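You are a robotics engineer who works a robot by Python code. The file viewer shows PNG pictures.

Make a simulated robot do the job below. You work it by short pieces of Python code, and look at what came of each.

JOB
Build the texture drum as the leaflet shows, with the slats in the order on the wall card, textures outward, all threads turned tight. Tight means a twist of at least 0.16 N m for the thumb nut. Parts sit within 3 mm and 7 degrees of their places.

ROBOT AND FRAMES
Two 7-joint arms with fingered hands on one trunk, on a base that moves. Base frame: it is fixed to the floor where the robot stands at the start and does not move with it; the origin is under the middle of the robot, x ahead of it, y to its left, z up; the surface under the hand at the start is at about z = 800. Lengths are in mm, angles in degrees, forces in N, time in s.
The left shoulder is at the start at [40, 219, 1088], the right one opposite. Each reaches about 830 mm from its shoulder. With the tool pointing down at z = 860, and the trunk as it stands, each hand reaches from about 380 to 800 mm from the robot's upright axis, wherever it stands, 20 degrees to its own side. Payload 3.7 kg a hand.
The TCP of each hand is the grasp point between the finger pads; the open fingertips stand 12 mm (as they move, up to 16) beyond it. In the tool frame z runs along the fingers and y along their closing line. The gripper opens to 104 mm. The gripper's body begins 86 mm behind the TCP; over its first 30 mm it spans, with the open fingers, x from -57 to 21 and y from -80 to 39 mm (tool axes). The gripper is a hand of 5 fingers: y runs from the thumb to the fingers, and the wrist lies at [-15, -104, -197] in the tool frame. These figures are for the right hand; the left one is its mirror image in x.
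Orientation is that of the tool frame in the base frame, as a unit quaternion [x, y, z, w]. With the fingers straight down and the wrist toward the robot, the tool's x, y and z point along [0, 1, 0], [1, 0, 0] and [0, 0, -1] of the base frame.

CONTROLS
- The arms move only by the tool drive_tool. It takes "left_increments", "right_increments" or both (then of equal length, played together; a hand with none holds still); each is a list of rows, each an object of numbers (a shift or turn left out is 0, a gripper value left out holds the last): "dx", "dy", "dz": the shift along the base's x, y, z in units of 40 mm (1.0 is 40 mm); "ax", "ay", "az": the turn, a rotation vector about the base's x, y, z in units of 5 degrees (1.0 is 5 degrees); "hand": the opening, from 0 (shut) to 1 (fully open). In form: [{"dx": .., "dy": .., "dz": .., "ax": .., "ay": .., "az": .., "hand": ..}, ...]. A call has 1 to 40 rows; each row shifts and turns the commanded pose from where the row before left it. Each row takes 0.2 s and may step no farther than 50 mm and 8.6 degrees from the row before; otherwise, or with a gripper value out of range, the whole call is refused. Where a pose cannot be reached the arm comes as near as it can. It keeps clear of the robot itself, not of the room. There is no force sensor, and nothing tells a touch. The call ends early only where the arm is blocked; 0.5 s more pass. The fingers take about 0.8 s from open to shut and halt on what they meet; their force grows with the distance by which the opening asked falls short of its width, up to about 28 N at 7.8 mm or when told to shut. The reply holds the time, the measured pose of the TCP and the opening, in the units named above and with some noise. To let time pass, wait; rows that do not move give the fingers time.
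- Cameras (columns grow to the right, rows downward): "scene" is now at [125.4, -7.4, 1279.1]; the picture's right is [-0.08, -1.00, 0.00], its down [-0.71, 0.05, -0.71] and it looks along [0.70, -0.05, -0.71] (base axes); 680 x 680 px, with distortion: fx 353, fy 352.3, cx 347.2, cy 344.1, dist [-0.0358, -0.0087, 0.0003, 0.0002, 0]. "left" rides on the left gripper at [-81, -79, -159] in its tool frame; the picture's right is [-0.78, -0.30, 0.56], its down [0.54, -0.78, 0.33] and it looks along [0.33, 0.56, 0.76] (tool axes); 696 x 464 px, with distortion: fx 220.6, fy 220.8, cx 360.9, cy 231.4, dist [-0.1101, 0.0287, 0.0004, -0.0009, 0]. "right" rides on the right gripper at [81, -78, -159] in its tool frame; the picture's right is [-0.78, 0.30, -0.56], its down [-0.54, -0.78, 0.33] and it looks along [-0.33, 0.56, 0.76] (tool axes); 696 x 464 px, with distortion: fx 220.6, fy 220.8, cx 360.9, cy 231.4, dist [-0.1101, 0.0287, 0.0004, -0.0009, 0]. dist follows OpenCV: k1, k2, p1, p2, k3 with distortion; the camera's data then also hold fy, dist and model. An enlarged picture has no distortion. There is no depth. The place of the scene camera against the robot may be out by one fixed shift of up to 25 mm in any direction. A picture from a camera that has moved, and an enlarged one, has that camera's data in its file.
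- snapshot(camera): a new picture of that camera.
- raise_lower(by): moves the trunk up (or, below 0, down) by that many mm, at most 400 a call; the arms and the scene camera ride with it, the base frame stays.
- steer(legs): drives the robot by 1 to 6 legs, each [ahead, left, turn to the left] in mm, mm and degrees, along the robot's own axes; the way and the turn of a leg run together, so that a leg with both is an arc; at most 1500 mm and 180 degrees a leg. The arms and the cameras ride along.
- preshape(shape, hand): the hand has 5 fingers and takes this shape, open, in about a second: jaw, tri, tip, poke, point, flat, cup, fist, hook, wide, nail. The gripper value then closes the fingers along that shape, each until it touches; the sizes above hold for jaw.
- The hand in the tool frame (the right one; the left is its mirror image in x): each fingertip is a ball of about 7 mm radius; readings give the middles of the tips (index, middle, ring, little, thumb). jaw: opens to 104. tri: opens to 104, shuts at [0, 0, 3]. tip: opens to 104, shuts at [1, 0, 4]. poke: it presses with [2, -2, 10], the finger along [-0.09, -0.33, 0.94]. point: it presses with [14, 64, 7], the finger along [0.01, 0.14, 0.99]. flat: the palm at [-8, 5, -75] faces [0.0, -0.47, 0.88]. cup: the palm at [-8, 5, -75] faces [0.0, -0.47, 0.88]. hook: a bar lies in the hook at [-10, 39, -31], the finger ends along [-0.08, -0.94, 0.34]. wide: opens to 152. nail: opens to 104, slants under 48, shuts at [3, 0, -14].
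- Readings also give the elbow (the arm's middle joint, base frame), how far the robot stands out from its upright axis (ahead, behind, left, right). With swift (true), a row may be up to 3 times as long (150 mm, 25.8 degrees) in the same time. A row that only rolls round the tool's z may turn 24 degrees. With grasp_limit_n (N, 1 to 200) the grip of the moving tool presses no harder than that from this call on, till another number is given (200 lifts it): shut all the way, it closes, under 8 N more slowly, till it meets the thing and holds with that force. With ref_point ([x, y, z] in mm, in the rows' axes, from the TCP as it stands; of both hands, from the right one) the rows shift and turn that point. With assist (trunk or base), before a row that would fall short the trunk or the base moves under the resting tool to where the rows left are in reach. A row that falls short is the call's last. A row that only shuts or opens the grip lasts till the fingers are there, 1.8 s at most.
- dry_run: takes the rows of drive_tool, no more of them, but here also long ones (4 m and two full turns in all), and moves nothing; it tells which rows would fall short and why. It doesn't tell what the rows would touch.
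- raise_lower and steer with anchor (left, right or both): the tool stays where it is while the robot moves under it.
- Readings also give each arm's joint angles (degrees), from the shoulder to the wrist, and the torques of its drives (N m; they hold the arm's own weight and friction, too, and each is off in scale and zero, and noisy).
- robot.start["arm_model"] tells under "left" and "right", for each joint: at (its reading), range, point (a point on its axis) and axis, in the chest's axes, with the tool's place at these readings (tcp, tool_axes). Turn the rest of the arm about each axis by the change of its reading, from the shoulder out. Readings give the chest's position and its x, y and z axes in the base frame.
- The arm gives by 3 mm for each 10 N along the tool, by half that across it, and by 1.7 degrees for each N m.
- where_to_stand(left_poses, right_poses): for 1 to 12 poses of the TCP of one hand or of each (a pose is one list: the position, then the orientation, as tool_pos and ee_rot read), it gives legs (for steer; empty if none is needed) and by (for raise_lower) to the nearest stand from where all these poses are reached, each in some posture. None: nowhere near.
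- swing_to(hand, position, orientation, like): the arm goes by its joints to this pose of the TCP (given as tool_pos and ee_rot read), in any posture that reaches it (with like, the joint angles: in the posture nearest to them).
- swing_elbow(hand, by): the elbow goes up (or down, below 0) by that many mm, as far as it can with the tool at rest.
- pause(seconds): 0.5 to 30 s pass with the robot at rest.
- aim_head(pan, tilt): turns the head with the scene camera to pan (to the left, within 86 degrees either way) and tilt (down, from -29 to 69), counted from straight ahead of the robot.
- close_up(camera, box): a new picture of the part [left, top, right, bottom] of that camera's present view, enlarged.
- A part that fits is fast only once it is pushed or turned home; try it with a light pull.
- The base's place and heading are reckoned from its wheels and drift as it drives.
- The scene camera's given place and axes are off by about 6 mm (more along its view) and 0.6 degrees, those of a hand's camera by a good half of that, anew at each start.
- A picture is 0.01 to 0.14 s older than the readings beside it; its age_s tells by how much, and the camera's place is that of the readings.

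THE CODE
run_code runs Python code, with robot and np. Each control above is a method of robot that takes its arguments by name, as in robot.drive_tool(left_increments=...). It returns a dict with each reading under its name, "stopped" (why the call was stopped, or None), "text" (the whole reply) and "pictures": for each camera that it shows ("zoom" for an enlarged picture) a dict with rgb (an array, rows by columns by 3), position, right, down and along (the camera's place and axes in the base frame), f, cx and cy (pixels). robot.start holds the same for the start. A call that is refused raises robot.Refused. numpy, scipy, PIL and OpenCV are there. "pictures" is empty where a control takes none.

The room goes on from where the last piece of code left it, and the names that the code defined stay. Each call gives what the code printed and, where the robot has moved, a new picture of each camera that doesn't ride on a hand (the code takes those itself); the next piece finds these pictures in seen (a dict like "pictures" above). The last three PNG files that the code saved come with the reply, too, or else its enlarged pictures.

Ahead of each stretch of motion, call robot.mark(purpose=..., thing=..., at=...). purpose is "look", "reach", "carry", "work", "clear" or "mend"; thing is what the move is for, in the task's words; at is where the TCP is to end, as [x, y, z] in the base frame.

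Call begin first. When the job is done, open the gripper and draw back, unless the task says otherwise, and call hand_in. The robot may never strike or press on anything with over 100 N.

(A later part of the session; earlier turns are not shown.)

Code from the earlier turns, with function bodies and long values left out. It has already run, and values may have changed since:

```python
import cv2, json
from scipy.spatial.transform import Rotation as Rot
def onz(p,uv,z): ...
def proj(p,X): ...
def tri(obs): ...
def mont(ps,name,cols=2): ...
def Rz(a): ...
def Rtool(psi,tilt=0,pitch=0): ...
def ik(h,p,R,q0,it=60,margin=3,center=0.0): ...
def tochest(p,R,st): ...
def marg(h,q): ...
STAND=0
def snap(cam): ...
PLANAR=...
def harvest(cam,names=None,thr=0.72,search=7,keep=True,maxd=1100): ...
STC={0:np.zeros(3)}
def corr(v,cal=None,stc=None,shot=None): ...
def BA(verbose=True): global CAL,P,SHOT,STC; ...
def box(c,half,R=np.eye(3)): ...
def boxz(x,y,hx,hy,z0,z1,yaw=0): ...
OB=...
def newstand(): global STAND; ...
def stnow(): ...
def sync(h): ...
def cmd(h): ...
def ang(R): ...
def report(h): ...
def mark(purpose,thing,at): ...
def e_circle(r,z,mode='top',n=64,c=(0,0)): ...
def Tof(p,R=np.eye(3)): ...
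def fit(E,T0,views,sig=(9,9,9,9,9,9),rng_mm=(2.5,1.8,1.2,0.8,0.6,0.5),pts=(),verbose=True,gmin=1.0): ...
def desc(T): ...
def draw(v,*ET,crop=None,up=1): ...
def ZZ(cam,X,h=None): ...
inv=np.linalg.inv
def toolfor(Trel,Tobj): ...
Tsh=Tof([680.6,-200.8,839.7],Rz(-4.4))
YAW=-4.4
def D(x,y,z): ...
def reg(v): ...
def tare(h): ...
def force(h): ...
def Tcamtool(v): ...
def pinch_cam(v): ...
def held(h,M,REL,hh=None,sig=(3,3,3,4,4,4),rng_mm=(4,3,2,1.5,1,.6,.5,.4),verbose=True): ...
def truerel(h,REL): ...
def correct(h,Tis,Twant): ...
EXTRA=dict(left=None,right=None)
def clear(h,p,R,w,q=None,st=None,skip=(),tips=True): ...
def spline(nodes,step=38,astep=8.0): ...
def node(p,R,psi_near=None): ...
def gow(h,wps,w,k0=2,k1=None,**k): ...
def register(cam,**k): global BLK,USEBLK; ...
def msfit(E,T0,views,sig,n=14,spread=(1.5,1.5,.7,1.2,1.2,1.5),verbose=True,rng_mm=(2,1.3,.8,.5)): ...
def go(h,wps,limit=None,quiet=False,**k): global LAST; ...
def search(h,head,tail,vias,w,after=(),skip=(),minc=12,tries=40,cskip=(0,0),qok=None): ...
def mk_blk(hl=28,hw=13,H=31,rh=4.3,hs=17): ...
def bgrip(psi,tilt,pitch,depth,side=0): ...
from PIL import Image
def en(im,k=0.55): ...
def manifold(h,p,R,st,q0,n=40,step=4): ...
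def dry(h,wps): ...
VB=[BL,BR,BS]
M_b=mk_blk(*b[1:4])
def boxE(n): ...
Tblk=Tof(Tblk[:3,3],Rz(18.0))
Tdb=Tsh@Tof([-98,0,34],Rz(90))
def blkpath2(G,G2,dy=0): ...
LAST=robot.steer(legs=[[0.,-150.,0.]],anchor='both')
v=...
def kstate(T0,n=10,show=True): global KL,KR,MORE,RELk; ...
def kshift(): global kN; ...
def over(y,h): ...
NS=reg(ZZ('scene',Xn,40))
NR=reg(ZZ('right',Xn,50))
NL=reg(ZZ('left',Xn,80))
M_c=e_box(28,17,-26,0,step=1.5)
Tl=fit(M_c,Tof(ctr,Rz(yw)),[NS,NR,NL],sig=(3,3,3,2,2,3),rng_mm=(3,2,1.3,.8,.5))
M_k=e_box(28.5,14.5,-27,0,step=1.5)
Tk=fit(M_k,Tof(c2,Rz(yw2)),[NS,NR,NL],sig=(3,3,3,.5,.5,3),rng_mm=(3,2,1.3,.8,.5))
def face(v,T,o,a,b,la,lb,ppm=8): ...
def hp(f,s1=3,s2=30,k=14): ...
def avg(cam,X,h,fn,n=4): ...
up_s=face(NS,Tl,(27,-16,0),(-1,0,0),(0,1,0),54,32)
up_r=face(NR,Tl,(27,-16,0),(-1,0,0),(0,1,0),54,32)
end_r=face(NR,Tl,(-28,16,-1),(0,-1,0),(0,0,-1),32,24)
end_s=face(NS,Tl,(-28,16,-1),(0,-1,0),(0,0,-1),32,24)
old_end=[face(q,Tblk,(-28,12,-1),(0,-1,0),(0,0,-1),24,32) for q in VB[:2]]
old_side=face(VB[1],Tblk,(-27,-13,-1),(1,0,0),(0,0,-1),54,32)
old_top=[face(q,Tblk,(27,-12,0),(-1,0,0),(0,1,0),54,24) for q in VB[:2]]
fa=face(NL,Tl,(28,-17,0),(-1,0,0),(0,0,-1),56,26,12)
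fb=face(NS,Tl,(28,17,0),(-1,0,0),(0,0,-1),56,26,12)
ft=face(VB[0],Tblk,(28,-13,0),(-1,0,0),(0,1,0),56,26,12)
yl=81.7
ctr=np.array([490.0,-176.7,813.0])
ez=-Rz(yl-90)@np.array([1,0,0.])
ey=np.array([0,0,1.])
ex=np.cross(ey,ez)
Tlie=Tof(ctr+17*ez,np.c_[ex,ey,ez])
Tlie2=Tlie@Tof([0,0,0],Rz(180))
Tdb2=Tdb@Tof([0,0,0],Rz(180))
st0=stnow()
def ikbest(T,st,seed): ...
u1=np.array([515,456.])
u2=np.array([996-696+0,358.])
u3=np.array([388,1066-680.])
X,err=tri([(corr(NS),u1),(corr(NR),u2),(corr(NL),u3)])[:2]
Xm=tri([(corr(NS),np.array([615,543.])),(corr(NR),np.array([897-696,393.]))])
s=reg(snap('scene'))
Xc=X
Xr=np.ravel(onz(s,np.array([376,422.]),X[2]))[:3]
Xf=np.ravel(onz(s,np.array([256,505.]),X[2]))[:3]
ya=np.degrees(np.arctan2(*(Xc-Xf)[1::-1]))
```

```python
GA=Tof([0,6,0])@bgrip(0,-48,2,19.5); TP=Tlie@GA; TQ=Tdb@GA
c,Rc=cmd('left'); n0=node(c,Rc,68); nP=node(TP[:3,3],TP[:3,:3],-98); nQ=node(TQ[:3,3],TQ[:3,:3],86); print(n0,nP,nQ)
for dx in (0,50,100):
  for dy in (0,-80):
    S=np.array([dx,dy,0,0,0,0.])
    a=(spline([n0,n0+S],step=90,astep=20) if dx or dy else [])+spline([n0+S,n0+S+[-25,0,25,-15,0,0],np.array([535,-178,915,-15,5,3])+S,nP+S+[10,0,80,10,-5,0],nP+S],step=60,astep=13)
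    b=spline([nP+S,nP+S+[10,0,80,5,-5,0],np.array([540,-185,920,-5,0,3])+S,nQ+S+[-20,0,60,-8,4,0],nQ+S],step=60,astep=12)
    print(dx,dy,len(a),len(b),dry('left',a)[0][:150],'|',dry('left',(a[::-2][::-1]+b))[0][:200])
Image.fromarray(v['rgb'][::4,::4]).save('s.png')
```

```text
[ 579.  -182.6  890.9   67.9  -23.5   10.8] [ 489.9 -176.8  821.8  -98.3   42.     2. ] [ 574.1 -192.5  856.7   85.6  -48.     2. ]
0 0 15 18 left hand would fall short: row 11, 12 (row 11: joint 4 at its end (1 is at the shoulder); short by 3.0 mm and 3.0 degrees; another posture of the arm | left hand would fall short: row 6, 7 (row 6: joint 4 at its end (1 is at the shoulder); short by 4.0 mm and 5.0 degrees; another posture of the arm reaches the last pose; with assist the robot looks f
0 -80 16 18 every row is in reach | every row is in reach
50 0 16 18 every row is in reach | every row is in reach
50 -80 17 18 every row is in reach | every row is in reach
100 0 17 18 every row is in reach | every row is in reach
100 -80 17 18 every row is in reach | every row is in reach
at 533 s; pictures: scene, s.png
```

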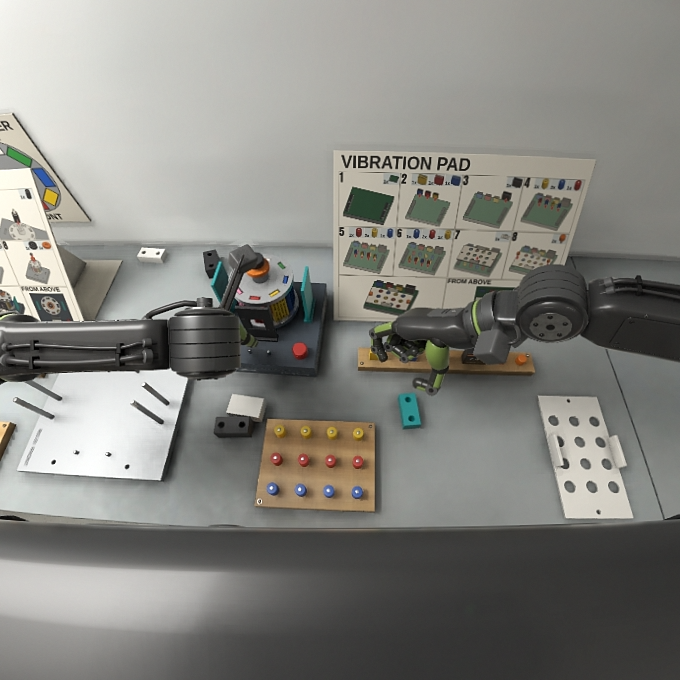

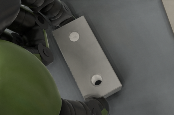

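```python
mark('mend','white block',TP[:3,3])
LAST=robot.steer(legs=[[-90.,0.,0.]],anchor='right'); print(LAST['stopped'],LAST['robot x, y, heading'])
newstand(); sync('left'); sync('right'); report('left'); report('right')
PL0=list(PLANAR); print(PL0)
got=harvest('scene',search=18,keep=False); print([(g_[0],g_[4][:2].round(1)) for g_ in got])
Image.fromarray(snap('left')['rgb']).save('s.png')
```

```text
None [90.1, -355.1, 0.0]
left at [ 487.4 -183.7  892.8] psi,tilt,pitch [ 63.6 -23.9   9.7] off cmd [0. 0. 0.] [0. 0. 0.] w 0.0 tips [-4.4, -13.1, -2.6] [5.6, 7.9, -2.1] q [58.1, 45.7, -91.3, 131.0, 25.5, -101.4, 157.8] z 1236.3
right at [ 501.  -423.   922.7] psi,tilt,pitch [48.  25.1  0. ] off cmd [0. 0. 0.] [0. 0. 0.] w 47.7 tips [1.8, 31.3, -14.5] [1.7, -31.1, -13.6] q [64.9, 50.6, -84.8, 108.1, 90.2, -41.1, 8.6] z 1236.3
['hBL', 'hBR', 'hFL', 'hFR', 'w1a', 'w1b', 'w2a', 'w2b', 'w3a', 'w3b', 't1a', 't1b', 't2a', 't2b', 'k2a', 'k2b', 'k1a', 'k1b', 'rsR', 'gsR', 'gsL', 'cFL', 'cFR', 'cBL', 'cBR', 'bBL', 'bBR', 'bFL', 'y2', 'y3', 'y4', 'r2', 'r3', 'r4', 'b4']
scene 12 median shift [-1.   0.4] spread [0.2 0.2]
[('hFL', array([-0.7,  0.5])), ('hFR', array([-0.7,  0.6])), ('w1a', array([-0.4,  0.5])), ('w1b', array([-1. ,  0.4])), ('w2a', array([-1.1,  0.1])), ('t2a', array([-1. ,  0.6])), ('k2b', array([-8.2,  0. ])), ('k1a', array([-0.9,  0.2])), ('k1b', array([-0.7,  0.3])), ('cFL', array([-0.6,  0.5])), ('bBR', array([-1.2,  0.1])), ('y4', array([-1.4,  0.4]))]
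at 537 s; pictures: scene, s.png
```

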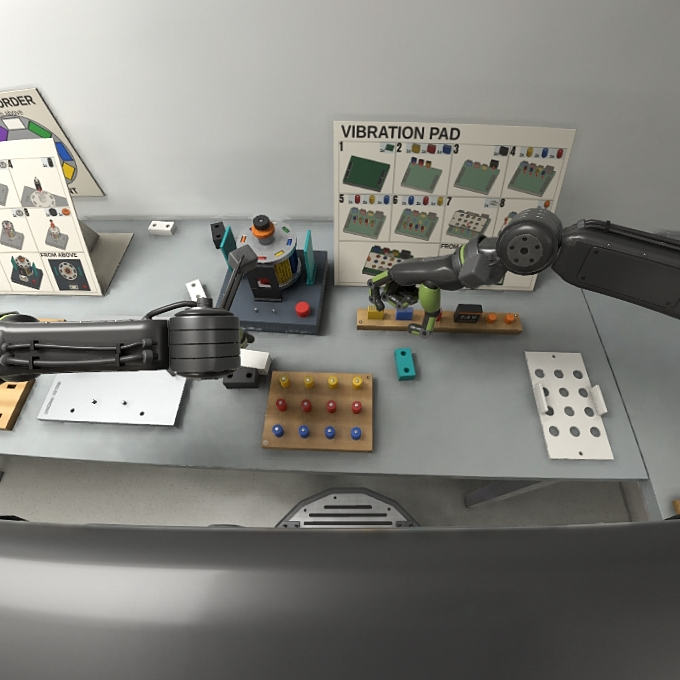

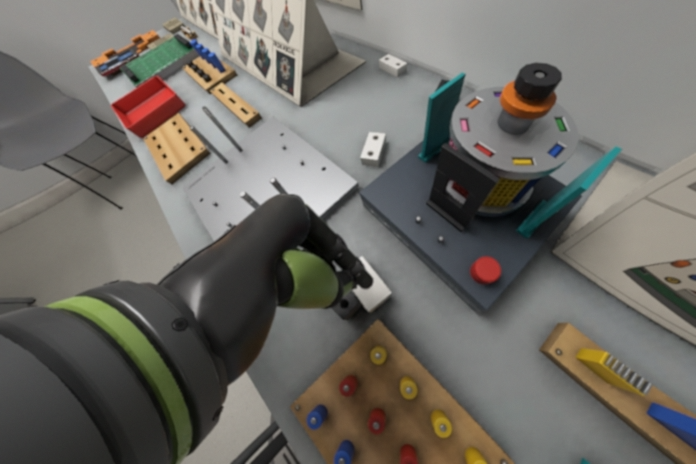

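```python
PLANAR=[n for n in PLANAR if n not in ('k2a','k2b','w3a','w3b')]
got=harvest('scene',search=10); got=harvest('right',search=10); got=harvest('left',search=10); BA(False); print(STC[STAND])
for cam in ('left','right','scene'): register(cam)
NS=reg(ZZ('scene',ctr,40)); NR=reg(ZZ('right',ctr,50)); Tl2=fit(M_c,Tl,[NS,NR],sig=(3,3,1,.5,.5,2),rng_mm=(2,1.3,.8,.5))
pr,Rr=cmd('right'); OB['rh']=box(pr+Rr@[-15,-30,-100],(60,90,115),Rr); OB['rcam']=box(pr+Rr@[81,-78,-159],(30,30,30),Rr)
c,Rc=cmd('left'); n0=node(c,Rc,68)
vias=[[np.array([x,y,z,ps,t,3])] for x in (495,515) for y in (-180,) for z in (895,915) for ps in (-15,) for t in (0,10)]
W=search('left',[n0],[nP+[6,0,65,8,-4,0],nP+[3,0,26,0,0,0]],vias,72,after=[dict(p=TP[:3,3])],minc=12,cskip=(0,1))
q=np.array(LAST['left_joint angles']); st=stnow()
for wp in W+[dict(p=TP[:3,3],R=TP[:3,:3])]:
    pc,R_=tochest(wp['p'],wp['R'],st); q,e,el=ik('left',pc,R_,q,15,margin=0)
    print(wp['p'].round(),ang(wp['R']).round(),q.round(),clear('left',wp['p'],wp['R'],72,q,st)[:2])
Image.fromarray(draw(NR,(M_c,Tl2))).save('s.png')
```

```text
scene 10 median shift [-0.9  0.3] spread [0.2 0.1]
right 5 median shift [-0.5  1.8] spread [0.3 0.2]
left 9 median shift [-1.  -1.9] spread [0.4 0.3]
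[5.5 7.9 0.3]
reg left 7 shift at target [-0.1  0.3 -1.1] rot [0.  0.2 0. ]
reg right 6 shift at target [-0.8 -0.9 -0. ] rot [-0.1  0.1 -0. ]
reg scene 4 shift at target [-0.8 -0.  -0.2] rot [-0.1  0.1  0.1]
fit p [ 489.3 -176.9  826.7] yaw 81.4 lean x 0.2 y -0.0 sd [0.  0.1 0.1 0.1 0.2 0.1] [(141, 0.06), (174, 0.07)]
path 23 rows via [[495, -180, 895, -15, 10, 3]] clear (40.4, 'w3', 0, 21) tried 1 q [  73.   63. -121.  119.  -14.  -11.   21.]
[ 489. -183.  893.] [ 57. -21.   9.] [ 60.  46. -92. 130.  28. -98. 150.] [(50.4, 'w3', 0), (53.9, 'motors', 1)]
[ 490. -183.  893.] [ 51. -18.   9.] [ 62.  47. -93. 129.  30. -94. 143.] [(51.0, 'w3', 0), (53.8, 'motors', 1)]
[ 490. -182.  893.] [ 44. -15.   8.] [ 64.  48. -94. 129.  31. -91. 135.] [(52.1, 'w3', 0), (54.2, 'motors', 1)]
[ 491. -182.  894.] [ 38. -12.   8.] [ 66.  48. -96. 128.  33. -89. 127.] [(53.1, 'base', 0), (53.6, 'w3', 0)]
[ 491. -182.  894.] [31. -9.  7.] [ 68.  49. -97. 128.  34. -87. 120.] [(51.3, 'base', 0), (55.2, 'w3', 0)]
[ 492. -181.  894.] [24. -6.  7.] [ 70.  49. -98. 127.  34. -85. 112.] [(50.0, 'base', 0), (55.5, 'pin0', 0)]
[ 492. -181.  894.] [17. -3.  6.] [  72.   48. -100.  127.   35.  -83.  105.] [(49.0, 'base', 0), (53.5, 'pin0', 0)]
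[ 493. -181.  894.] [10. -0.  5.] [  73.   48. -102.  127.   34.  -81.   98.] [(48.3, 'base', 0), (52.2, 'pin0', 0)]
[ 493. -181.  894.] [3. 3. 5.] [  75.   48. -103.  127.   34.  -79.   92.] [(47.9, 'base', 0), (51.6, 'pin0', 0)]
[ 494. -180.  894.] [-4.  5.  4.] [  76.   48. -105.  127.   33.  -77.   85.] [(47.7, 'base', 0), (51.5, 'pin0', 0)]
[ 494. -180.  894.] [-11.   8.   4.] [  77.   49. -107.  127.   31.  -74.   79.] [(47.8, 'base', 0), (52.2, 'pin0', 0)]
[ 495. -180.  894.] [-18.  11.   4.] [  78.   49. -109.  128.   30.  -72.   73.] [(48.1, 'base', 0), (52.2, 'pin1', 0)]
[ 495. -180.  893.] [-25.  14.   3.] [  79.   49. -111.  129.   28.  -69.   67.] [(48.5, 'base', 0), (52.3, 'pin1', 0)]
[ 495. -179.  893.] [-32.  17.   3.] [  80.   50. -113.  129.   25.  -66.   61.] [(49.3, 'base', 0), (53.2, 'pin1', 0)]
[ 495. -179.  892.] [-39.  19.   3.] [  81.   51. -115.  130.   23.  -62.   55.] [(50.3, 'base', 0), (55.0, 'pin1', 0)]
[ 495. -179.  891.] [-47.  22.   2.] [  82.   52. -117.  130.   20.  -58.   50.] [(51.7, 'base', 0), (56.5, 'blk2', 1)]
[ 495. -178.  891.] [-54.  25.   2.] [  83.   54. -119.  130.   17.  -53.   44.] [(53.4, 'base', 0), (55.7, 'blk2', 1)]
[ 496. -178.  890.] [-61.  28.   2.] [  84.   56. -121.  130.   14.  -47.   39.] [(54.7, 'w3', 0), (54.8, 'blk2', 1)]
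[ 496. -178.  888.] [-68.  30.   2.] [  84.   57. -124.  130.   10.  -41.   33.] [(52.6, 'w3', 0), (53.9, 'blk2', 1)]
[ 496. -177.  885.] [-76.  33.   2.] [  85.   59. -126.  129.    7.  -35.   29.] [(50.1, 'w3', 0), (52.8, 'blk2', 1)]
[ 495. -177.  882.] [-83.  36.   2.] [  85.   61. -127.  127.    3.  -27.   24.] [(46.7, 'w3', 0), (51.2, 'blk2', 1)]
[ 495. -177.  875.] [-90.  39.   2.] [  84.   62. -128.  124.   -3.  -20.   21.] [(40.4, 'w3', 0), (46.3, 'motors', 2)]
[ 493. -177.  848.] [-97.  42.   1.] [  73.   63. -121.  119.  -14.  -11.   21.] [(16.8, 'w3', 0), (22.4, 'motors', 2)]
[ 490. -177.  822.] [-97.  42.   1.] [  64.   62. -115.  115.  -19.  -11.   23.] [(6.2, 'blk2', 9), (7.1, 'w3', 2)]
at 537 s; pictures: scene, s.png
```

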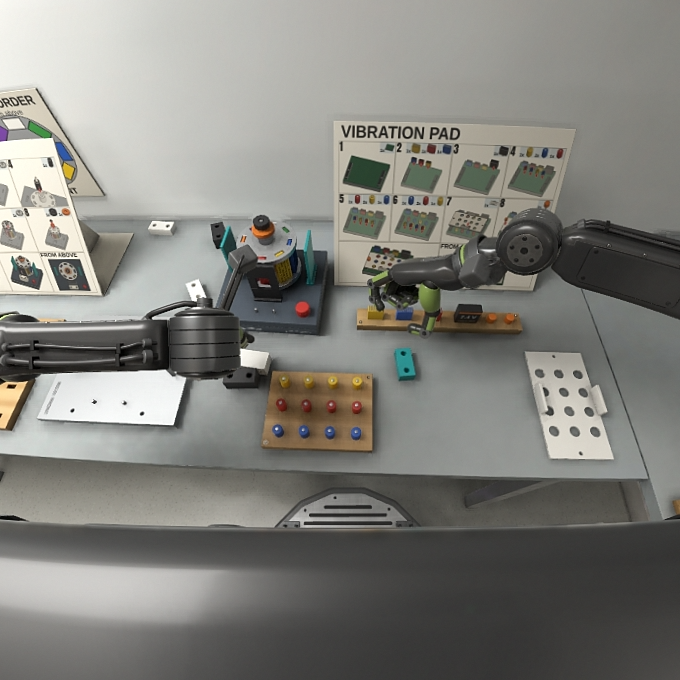

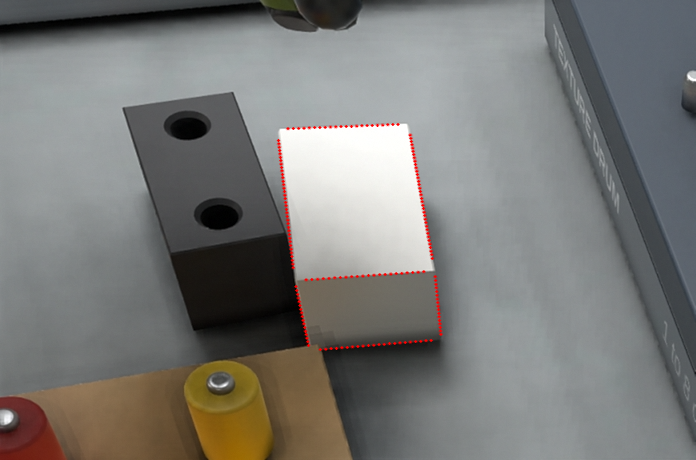

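```python
gow('left',W,70,k0=0,k1=8,limit=200)
for cam in ('left','right','scene'): register(cam)
NL=reg(ZZ('left',ctr+[0,0,15],70)); NR=reg(ZZ('right',ctr+[0,0,20],50)); NS=reg(ZZ('scene',ctr+[0,0,10],40))
M_f=mk_blk(28,13,34)+e_circle(4.3,-34,'top',20,(17,0))[:0]
Tlie=Tof(Tl2[:3,3]-[0,0,13.3]+17*ez,Tlie[:3,:3])
Tb1=fit(M_c,Tl2,[NL],sig=(2,2,2,.5,.5,1.5),rng_mm=(3,2,1.3,.8,.5)); T_=Tb1@inv(Tl2)@Tlie
print('pinch',pinch_cam(NL),'in block',(inv(T_)@np.r_[pinch_cam(NL),1])[:3],'reg only',(inv(Tlie)@np.r_[pinch_cam(NL),1])[:3])
mont([en(draw(q,(M_c,t)),.8)[(110 if q is NS else 0):][:460] for q,t in ((NL,Tb1),(NR,Tl2),(NS,Tl2))],'s.png')
```

```text
left at [ 493.7 -175.8  850.9] psi,tilt,pitch [-97.   41.9   1.7] off cmd [0.8 1.  3.1] [ 0.2  0.1 -0.1] w 70.8 tips [0.0, 41.9, 3.6] [0.4, -42.8, 2.9] q [73.4, 64.9, -120.4, 119.6, -8.7, -10.7, 15.1] z 1234.3
reg left 4 shift at target [-0.1 -0.5 -0.9] rot [ 0.2  0.1 -0.2]
reg right 6 shift at target [-1.1 -0.7  0.8] rot [-0.  0. -0.]
reg scene 4 shift at target [-0.3 -0.7 -0.6] rot [-0.  0. -0.]
fit p [ 488.6 -176.4  826.6] yaw 81.9 lean x -0.4 y -0.0 sd [0.3 0.2 0.2 0.2 0.2 0.2] [(146, 0.07)]
pinch [ 496.9 -175.6  847.2] in block [ -1.9  33.8 -25.3] reg only [ -2.4  33.8 -24.3]
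at 542 s; pictures: scene, s.png
```

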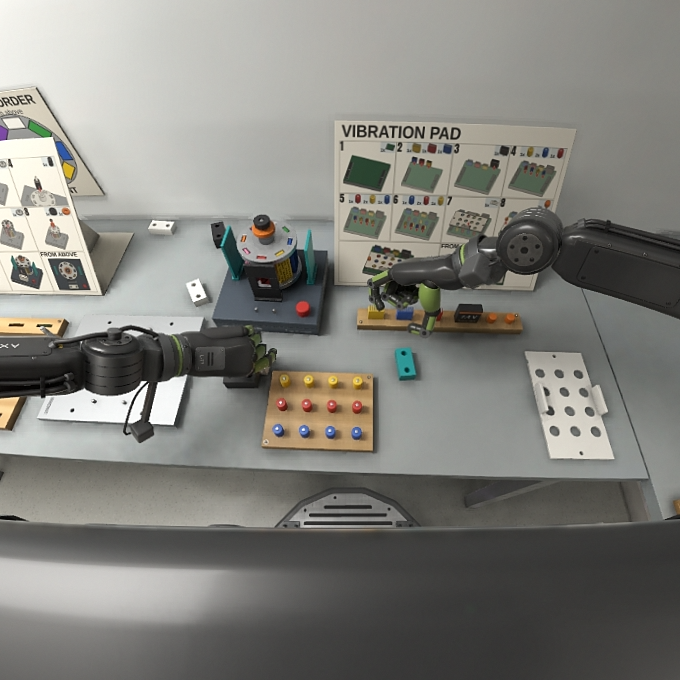

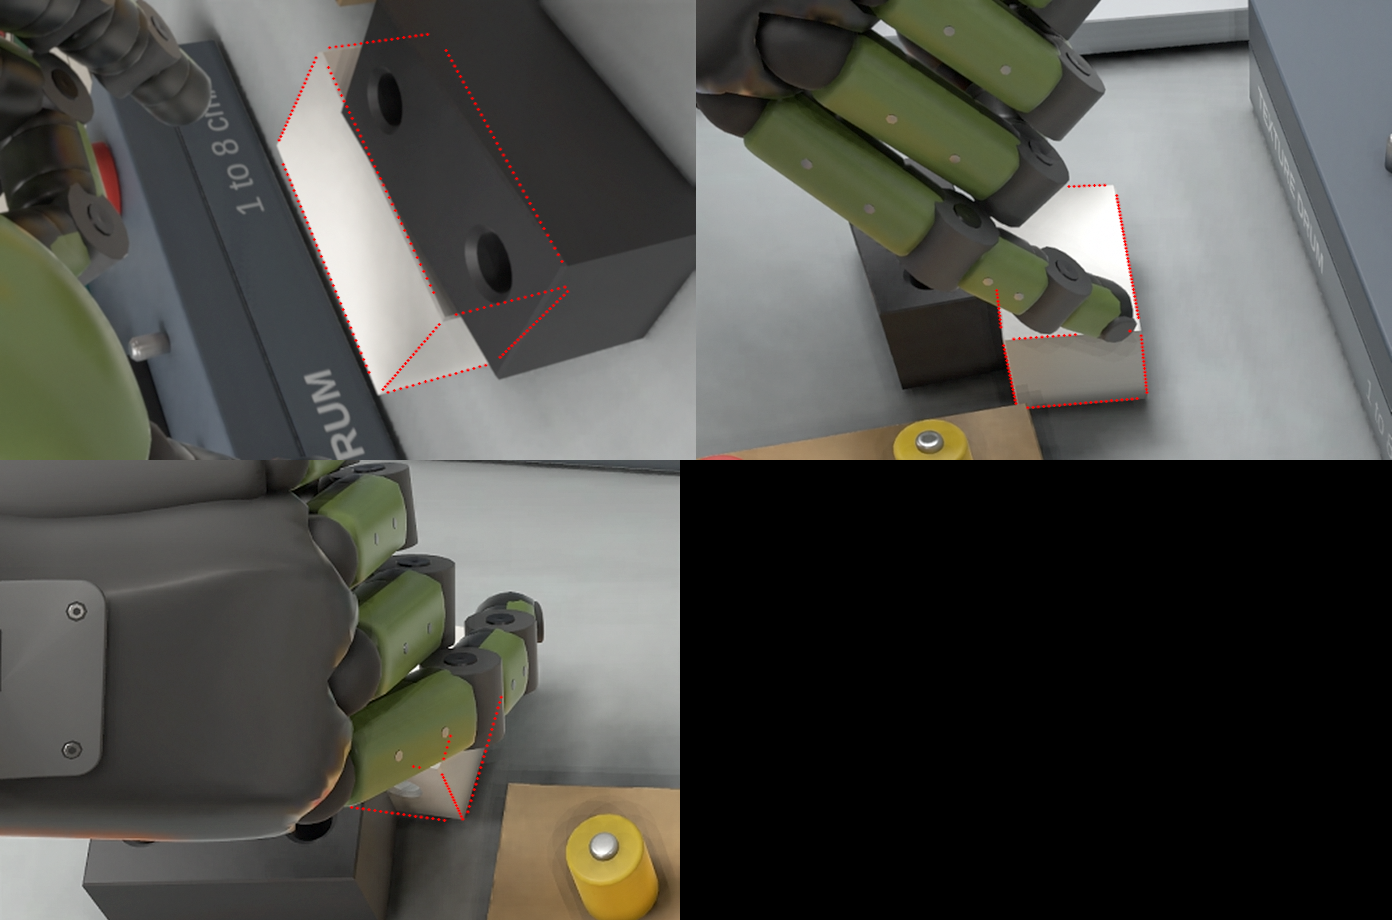

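```python
e=np.array([-2.1,33.8,-24.8]); d=Tlie[:3,:3]@(np.array([0.5,5.8,-19.8])-e); print(d)
c=cmd('left')[0]; tare('left')
go('left',[dict(p=c+d*[1,1,.5],n=1),dict(p=c+d,w=66,n=3)],limit=200); print('F',force('left'))
for cam in ('left','right','scene'): register(cam,verbose=False)
NL=reg(ZZ('left',ctr+[0,0,10],70)); NR=reg(ZZ('right',ctr+[0,0,10],40)); NS=reg(ZZ('scene',ctr+[0,0,10],40))
Tb1=fit(M_c,Tl2,[NL],sig=(2,2,2,.5,.5,1.5),rng_mm=(3,2,1.3,.8,.5)); T_=Tb1@inv(Tl2)@Tlie
print('in block',(inv(T_)@np.r_[pinch_cam(NL),1])[:3],'reg only',(inv(Tlie)@np.r_[pinch_cam(NL),1])[:3])
mont([en(draw(q,(M_c,t)),.8)[(110 if q is NS else 0):][:460] for q,t in ((NL,Tb1),(NR,Tl2),(NS,Tl2))],'s.png')
```

```text
[ -5.3  -1.9 -28. ]
left at [ 488.4 -178.1  820.7] psi,tilt,pitch [-97.   41.9   1.6] off cmd [0.8 0.6 0.9] [ 0.1  0.1 -0. ] w 65.9 tips [0.2, 40.2, 4.4] [0.1, -41.1, 2.9] q [62.9, 63.7, -113.0, 116.3, -14.2, -10.6, 16.6] z 1235.8
F [ 1.9 -2.8 -2.5]
fit p [ 490.1 -176.7  826.1] yaw 82.1 lean x -0.0 y 0.4 sd [0.7 0.5 0.3 0.2 0.2 0.5] [(96, 0.09)]
in block [  1.3   5.8 -18.6] reg only [  1.1   5.2 -19.4]
at 544 s; pictures: scene, s.png
```

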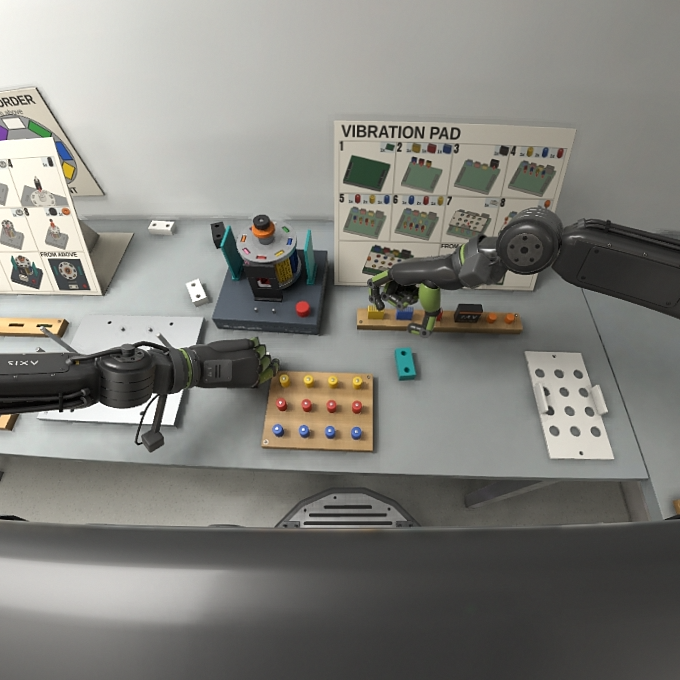

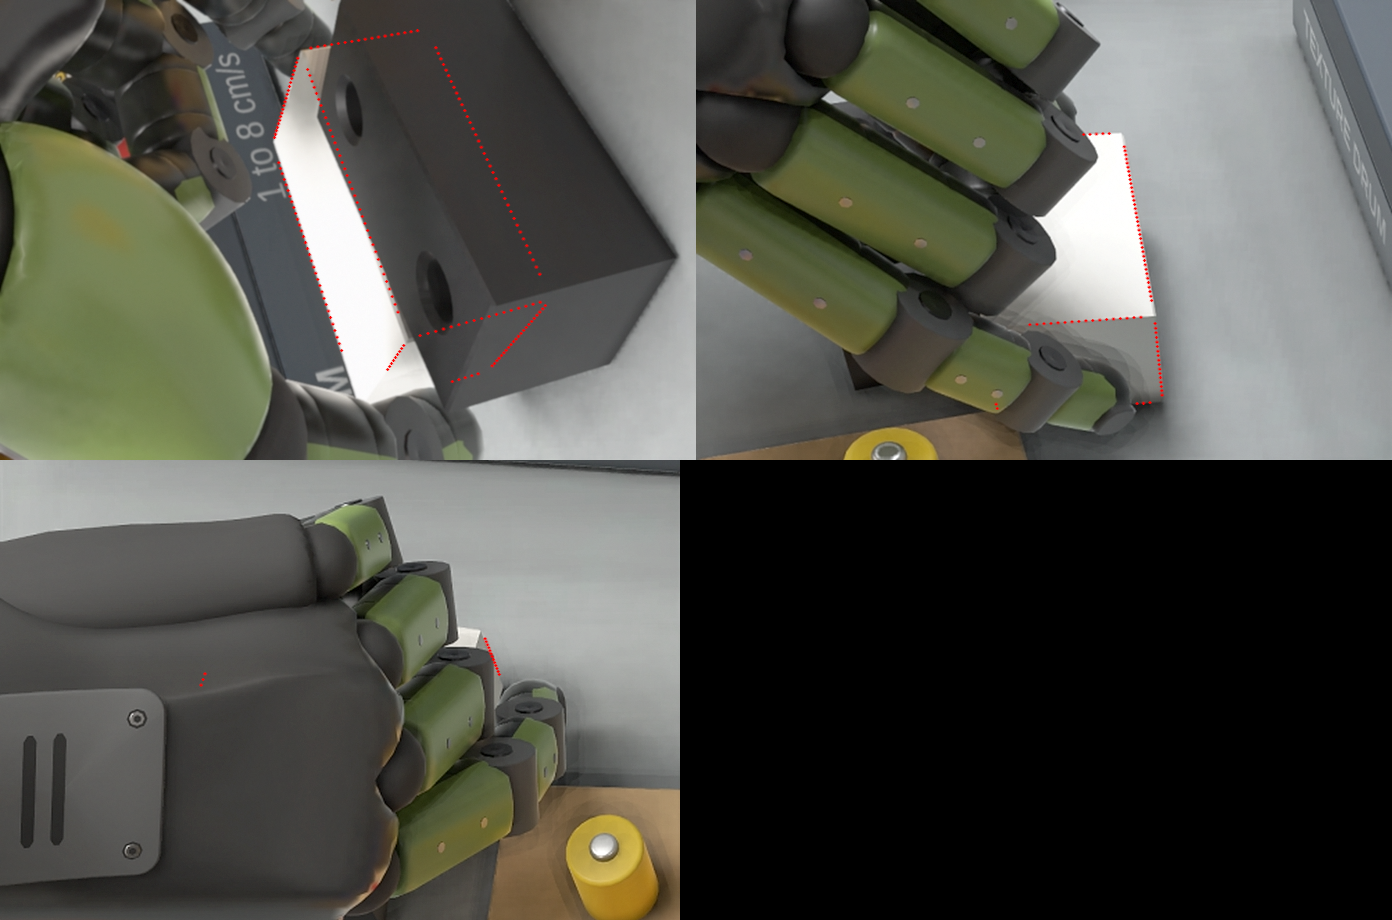

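```python
REL0=inv(Tcamtool(NL))@T_
go('left',[dict(w=0,n=1)],limit=18); print('F',force('left'))
c=cmd('left')[0]; mark('mend','white block',TQ[:3,3])
go('left',[dict(p=c+[1.5,0,8],n=1),dict(p=c+[5,0,42],n=2)],limit=18)
v,Tb2,RELk=held('left',M_b,REL0,70,sig=(3,3,3,4,4,4),rng_mm=(4,3,2,1.3,.8,.5))
Tb2=msfit(M_b,Tb2,[v],sig=(2,2,2,4,4,4),spread=(1,1,1,2,2,2)); RELk=inv(Tcamtool(v))@Tb2
print('in block',(inv(Tb2)@np.r_[pinch_cam(v),1])[:3],'turn in hand',Rot.from_matrix((inv(REL0)@RELk)[:3,:3]).as_rotvec(degrees=True))
register('right',verbose=False); NR=reg(ZZ('right',ctr+[0,0,30],55))
fb=face(v,Tb2,(28,-13,0),(-1,0,0),(0,1,0),56,26,12)
mont([en(draw(v,(M_b,Tb2)),.8),draw(NR,(M_k,Tk)),np.clip(fb*230/np.percentile(fb,90),0,255).astype(np.uint8),np.clip(ft*230/np.percentile(ft,90),0,255).astype(np.uint8)],'s.png')
```

```text
left at [ 488.4 -178.3  820.6] psi,tilt,pitch [-97.   41.9   1.6] off cmd [0.8 0.4 0.8] [ 0.1  0.1 -0. ] w 50.2 tips [-0.9, 31.4, 3.9] [-0.2, -33.6, 2.7] q [62.8, 63.7, -113.0, 116.3, -14.2, -10.6, 16.6] z 1235.8
F [ 3.1 -3.3 -3.7]
left at [ 493.5 -178.7  864.1] psi,tilt,pitch [-97.   41.8   1.4] off cmd [ 0.9 -0.   2.3] [-0.   0.2 -0.1] w 47.2 tips [1.5, 31.2, 4.4] [-0.1, -32.5, 3.0] q [77.8, 65.4, -123.3, 122.0, -5.1, -11.7, 13.3] z 1235.8
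fit p [ 476.5 -174.6  856.5] yaw -96.8 lean x -56.9 y 6.8 sd [0.2 0.1 0.1 0.2 0.2 0.2] [(213, 0.15)]
msfit p [ 476.5 -174.6  856.5] yaw -96.9 lean x -56.9 y 6.9 144.9
in block [  0.6   5.1 -18.8] turn in hand [0.7 0.7 0.2]
at 546 s; pictures: scene, s.png
```

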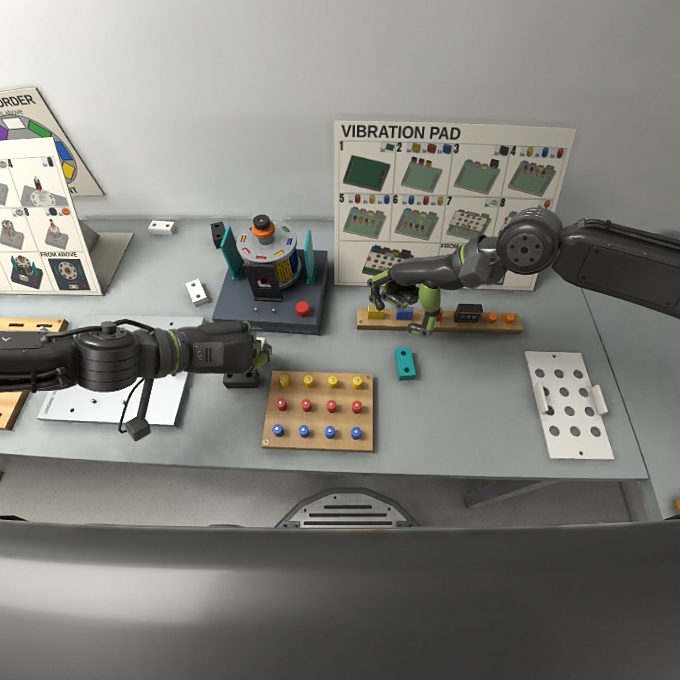

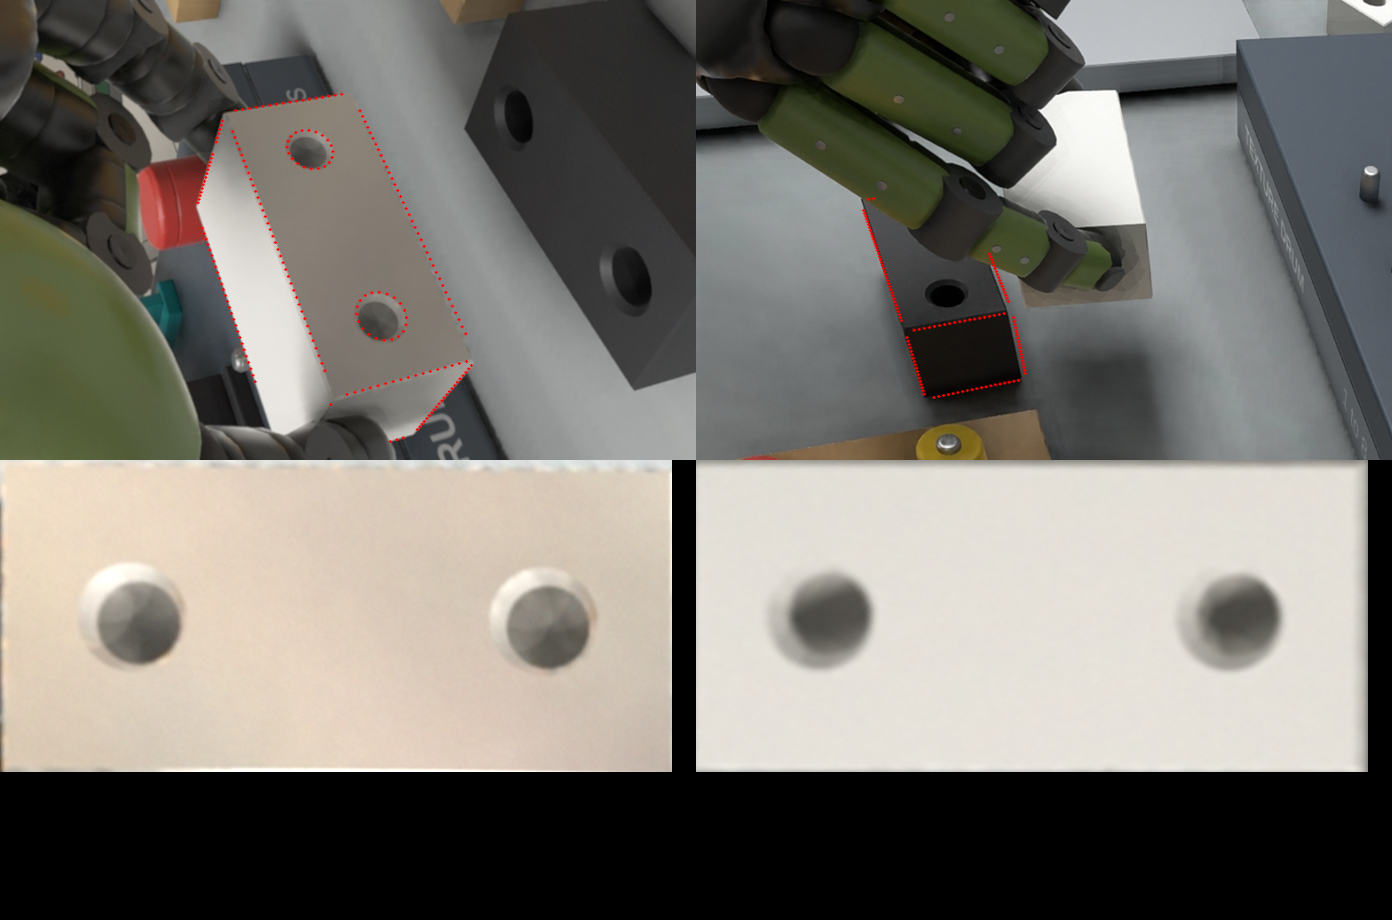

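```python
RT=truerel('left',RELk); pB,RB=toolfor(RT,Tof([-3,0,18])@Tdb); print(pB,ang(RB))
EXTRA['left']=np.array([(*(RT@[x,y,z,1])[:3],8) for x in (-22,0,22) for y in (-7,7) for z in (-7,-28)])
OB.pop('w3',None)
c,Rc=cmd('left'); n0=node(c,Rc,-98); nB=node(pB,RB,86); print(n0,nB)
vias=[[np.array([x,-185,z,ps,t,3])] for x in (510,525) for z in (900,915) for ps,t in ((-6,-3),(-6,-15),(-20,-10))]
W=search('left',[n0,n0+[4,0,25,12,-6,0]],[nB+[-22,0,30,-8,3,0],nB+[-4,0,12,0,0,0],nB],vias,50,after=[dict(p=pB-[0,0,26])],cskip=(0,1),minc=13,skip=('pin0','pin1'))
if W:
    print([int(clear('left',wp['p'],wp['R'],50)[0][0]) for wp in W])
    ok=go('left',W,limit=18)
    register('left',verbose=False); KL=reg(ZZ('left',D(-98,0,26),84)); T0=Tcamtool(KL)@RELk; print(desc(T0))
    K1=kstate(T0,n=16)
else: Image.fromarray(v['rgb'][::4,::4]).save('s.png')
```

```text
[ 572.2 -191.9  875.6] [ 83.4 -49.2  -0. ]
[ 492.6 -178.7  861.8  -98.3   42.     2. ] [ 572.2 -191.9  875.6   83.4  -49.2   -0. ]
path 26 rows via [[525, -185, 900, -6, -3, 3]] clear (29.4, 'p_window', 59, 24) tried 1 q [  44.   28.  -86.  108.   -8. -111.  172.]
[29, 35, 39, 42, 43, 42, 40, 39, 38, 37, 36, 36, 35, 35, 36, 35, 35, 34, 34, 33, 33, 33, 33, 31, 29, 6]
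left at [ 572.  -192.6  879. ] psi,tilt,pitch [ 83.2 -49.   -0.1] off cmd [-0.2 -0.7  3.4] [ 0.   0.2 -0.2] w 47.3 tips [1.5, 31.2, 4.4] [1.4, -33.8, 3.1] q [36.0, 28.0, -76.0, 109.4, -15.5, -110.0, 163.6] z 1236.6
p [ 582.8 -193.   894.2] yaw 85.7 lean x 0.2 y -0.0
holes rel pins [array([-0.5, -0. , 20.9]), array([-1.3, -0. , 20.1])] rot [ 1.4 -0.3 -1.3]
at 551 s; pictures: scene, s.png
```

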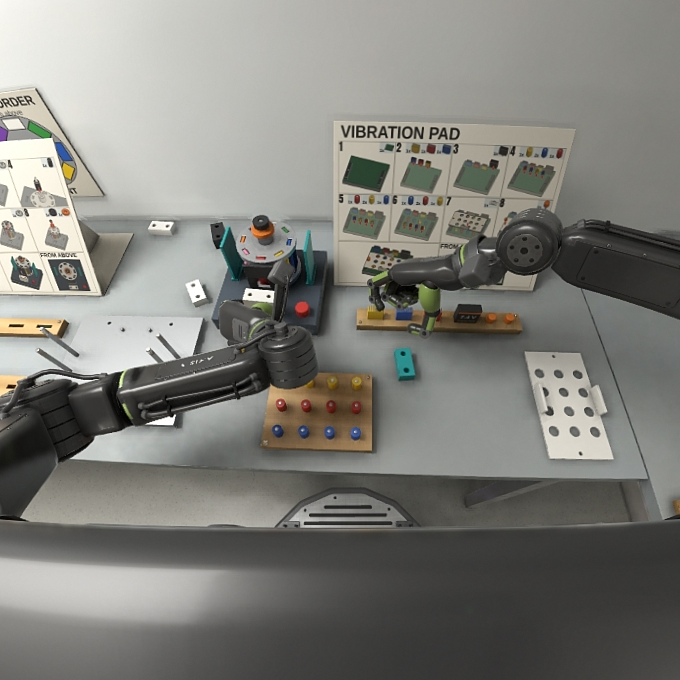

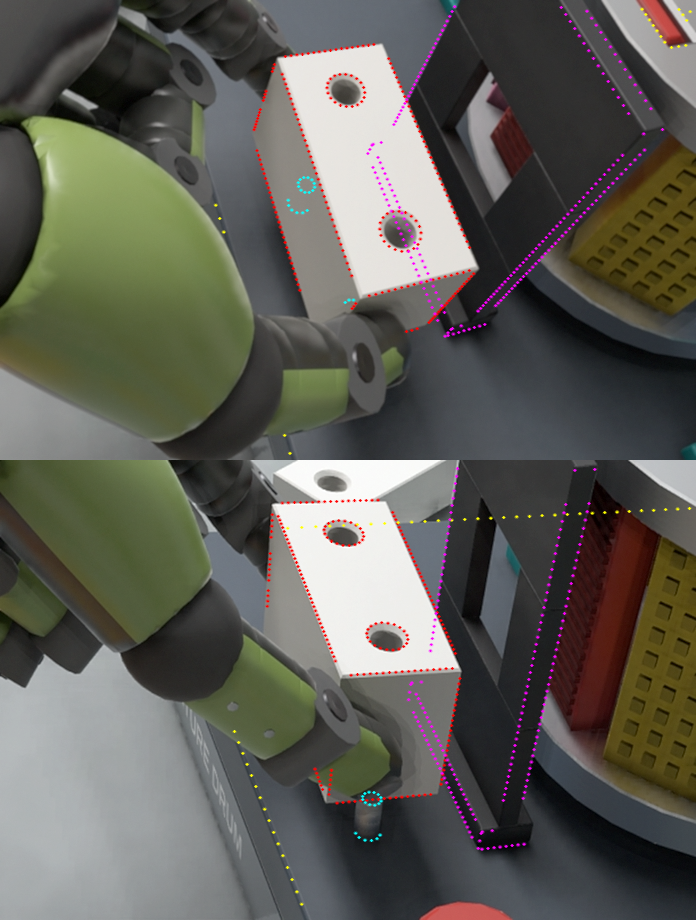

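```python
Tw=Tof([0,0.1,12.3])@Tdb; p,R=correct('left',K1,Tw); print(p-cmd('left')[0]); t_=dry('left',[dict(p=p,R=R),dict(p=p-[0,0,22],R=R)]); print(t_)
if t_[0].startswith('every'):
    go('left',[dict(p=p,R=R,n=2)],limit=18); K2=kstate(Tw,n=16)
else: Image.fromarray(v['rgb'][::4,::4]).save('s.png')
```

```text
[ 1.   0.2 -8.2]
['every row is in reach']
left at [ 575.9 -190.6  871.3] psi,tilt,pitch [ 84.8 -49.1   1.3] off cmd [2.8 1.1 3.9] [ 0.1 -0.1  0.1] w 47.3 tips [1.5, 31.2, 4.4] [1.4, -33.8, 3.1] q [32.7, 26.8, -72.1, 107.8, -17.4, -108.4, 162.7] z 1236.6
holes rel pins [array([ 0.7,  1. , 12.4]), array([ 0.9,  1. , 12.4])] rot [-0.  -0.1  0.3]
at 552 s; pictures: scene, s.png
```

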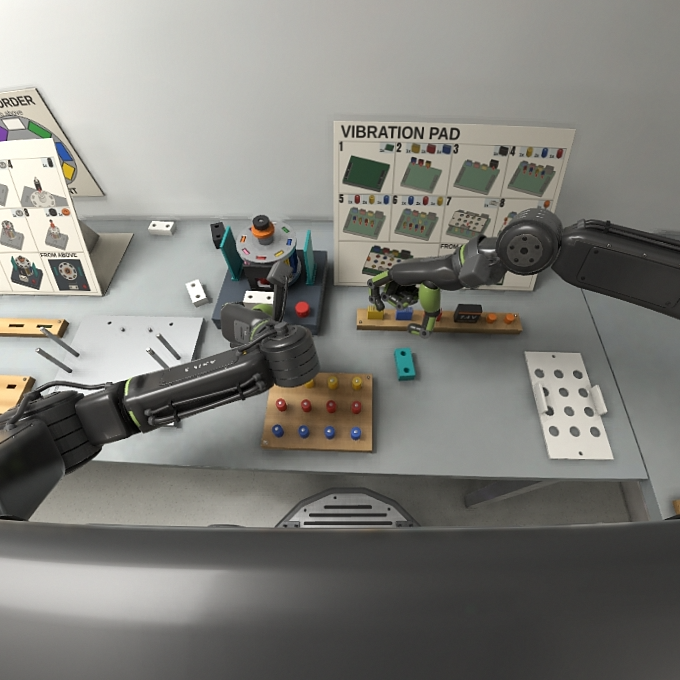

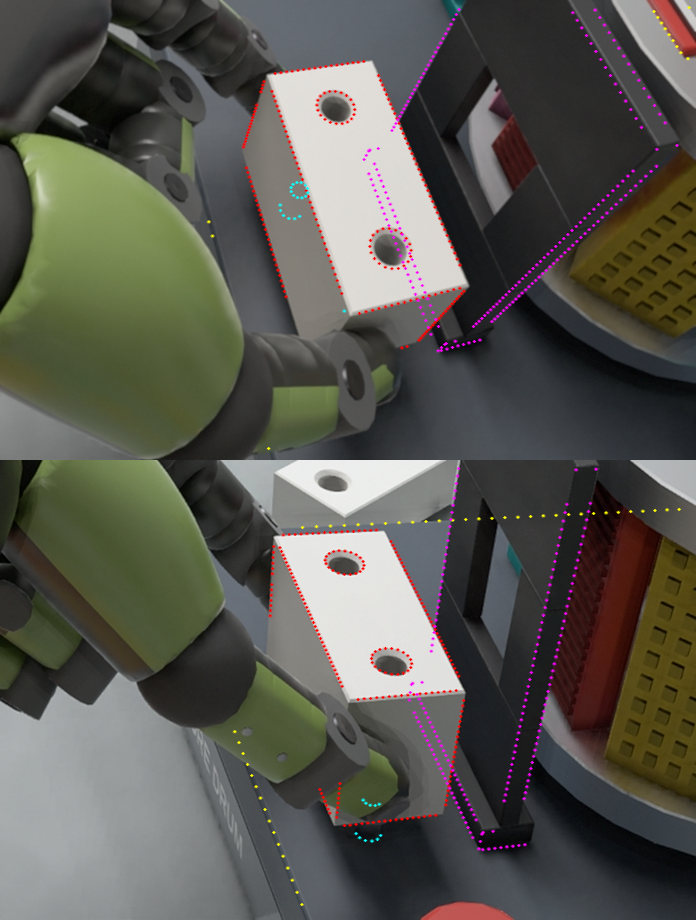

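```python
tare('left'); c=cmd('left')[0]; p=c+Rz(YAW)@[-0.6,-0.6,0]
go('left',[dict(p=p-[0,0,1],n=1),dict(p=p-[0,0,7],n=3)],limit=18); F=force('left'); print('F',F)
K3=kstate(Tof([0,0,5.5])@Tdb)
if abs(F[2])<3.5 and K3[2,3]<Tdb[2,3]+7.3:
    go('left',[dict(p=p-[0,0,16],n=4)],limit=18); print('F',force('left'))
    K4=kstate(Tdb)
```

```text
left at [ 574.9 -192.8  863.4] psi,tilt,pitch [ 84.8 -49.    1.3] off cmd [ 2.4 -0.5  3. ] [0.1 0.  0.1] w 47.3 tips [1.5, 31.2, 4.4] [1.0, -32.6, 3.4] q [27.0, 24.6, -66.0, 106.9, -23.1, -105.9, 157.9] z 1236.6
F [ 0.7  1.3 -0.7]
holes rel pins [array([-0.3, -0.5,  5.6]), array([-0. , -0.5,  5.7])] rot [-0.2 -0.2  0.4]
left at [ 573.6 -192.2  857.6] psi,tilt,pitch [ 84.9 -49.4   1.3] off cmd [1.1 0.1 6.2] [ 0.  -0.3  0.2] w 47.1 tips [0.0, 30.6, 4.0] [0.0, -34.7, 3.2] q [21.5, 22.2, -59.8, 105.7, -28.6, -102.4, 153.6] z 1235.5
F [0.8 2.7 4.5]
holes rel pins [array([ 0.4, -0.2, -0. ]), array([ 0.9, -0.2,  0.3])] rot [-0.6 -0.7  0.8]
at 555 s; pictures: scene, s.png
```

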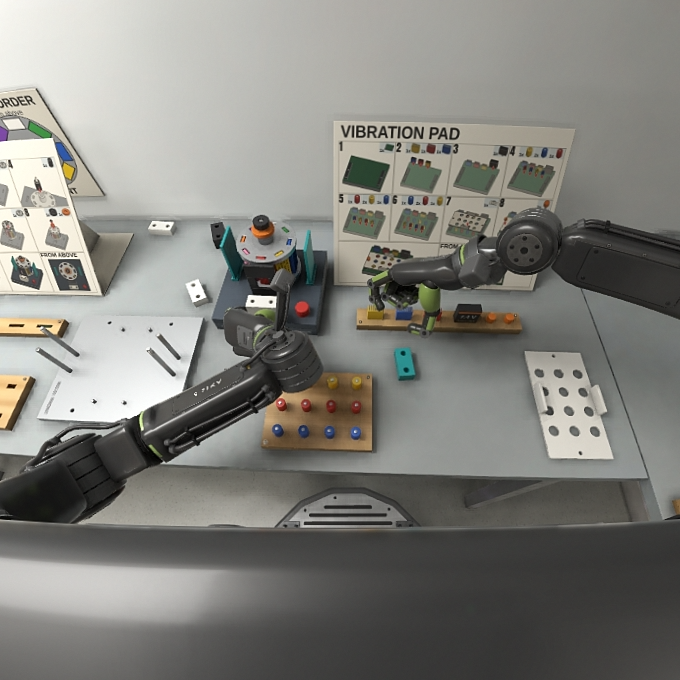

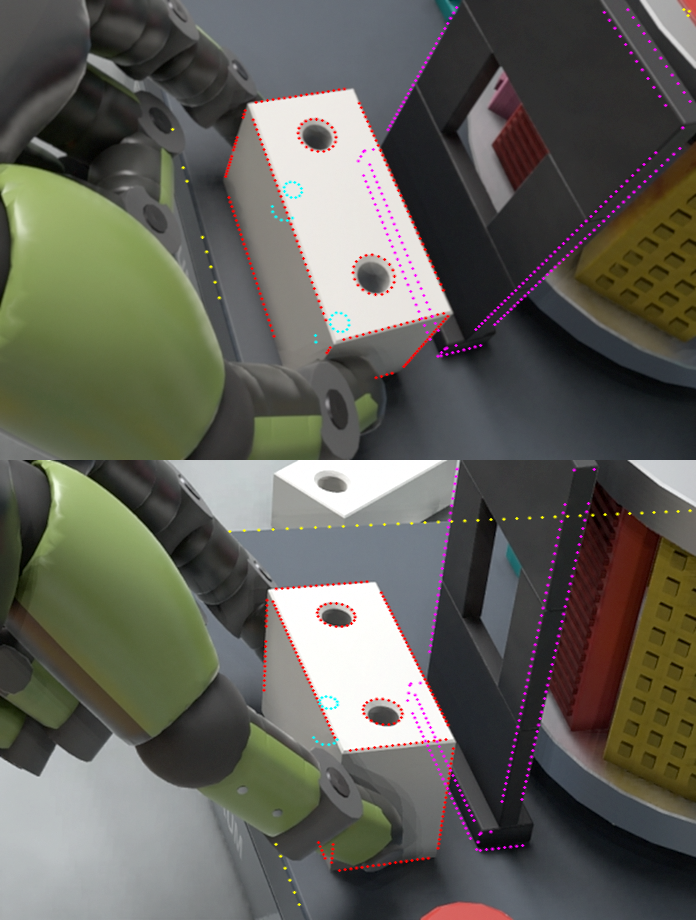

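```python
mark('clear','white block',cmd('left')[0])
go('left',[dict(w=70,n=1)],limit=200); print('F',force('left'))
EXTRA['left']=None; OB['blk']=box(D(-98,0,17),(13,28,17),Rz(YAW))
K5=kstate(Tdb)
c,Rc=cmd('left'); offs=pinch_cam(KL)-(c+Rc@[0,0,3.8]); print('offs',offs,'pinch in drum',(inv(Tsh)@np.r_[pinch_cam(KL),1])[:3])
for psi,tilt in ((85.6,-30),(85.6,-25),(80,-25),(75,-20),(70,-20)):
    Rp=Rtool(psi,tilt,0); A1=D(-99,0,34+7+6)-Rp@[0,0,3.8]-offs
    print(psi,tilt,dry('left',[dict(p=c+[-6,0,34],R=Rc),dict(p=A1,R=Rp),dict(p=A1-[0,0,26],R=Rp)])[0][:110],clear('left',A1+offs-[0,0,6],Rp,20,skip=('pin0','pin1','blk'))[:2])
```

```text
left at [ 573.2 -192.   856.4] psi,tilt,pitch [ 84.8 -49.1   1.2] off cmd [0.7 0.3 5. ] [ 0.2 -0.1  0.2] w 71.1 tips [0.6, 42.0, 4.1] [0.0, -43.7, 2.5] q [21.3, 22.4, -59.8, 105.6, -28.5, -102.2, 153.7] z 1235.4
F [ 2.1  1.8 -0.7]
holes rel pins [array([ 0.3, -0.3,  0. ]), array([ 0.8, -0.3,  0.3])] rot [-0.5 -0.6  0.9]
offs [2.3 1.6 3. ] pinch in drum [-103.4    1.9   12.3]
85.6 -30 every row is in reach [(22.9, 'p_window', 1), (35.2, 'base', 0)]
85.6 -25 every row is in reach [(22.8, 'p_window', 0), (35.2, 'base', 0)]
80 -25 every row is in reach [(21.1, 'p_window', 0), (35.0, 'f_window', 0)]
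75 -20 every row is in reach [(19.5, 'p_window', 0), (34.2, 'f_window', 0)]
70 -20 every row is in reach [(18.1, 'p_window', 0), (33.4, 'f_window', 0)]
at 557 s; pictures: scene, s.png
```

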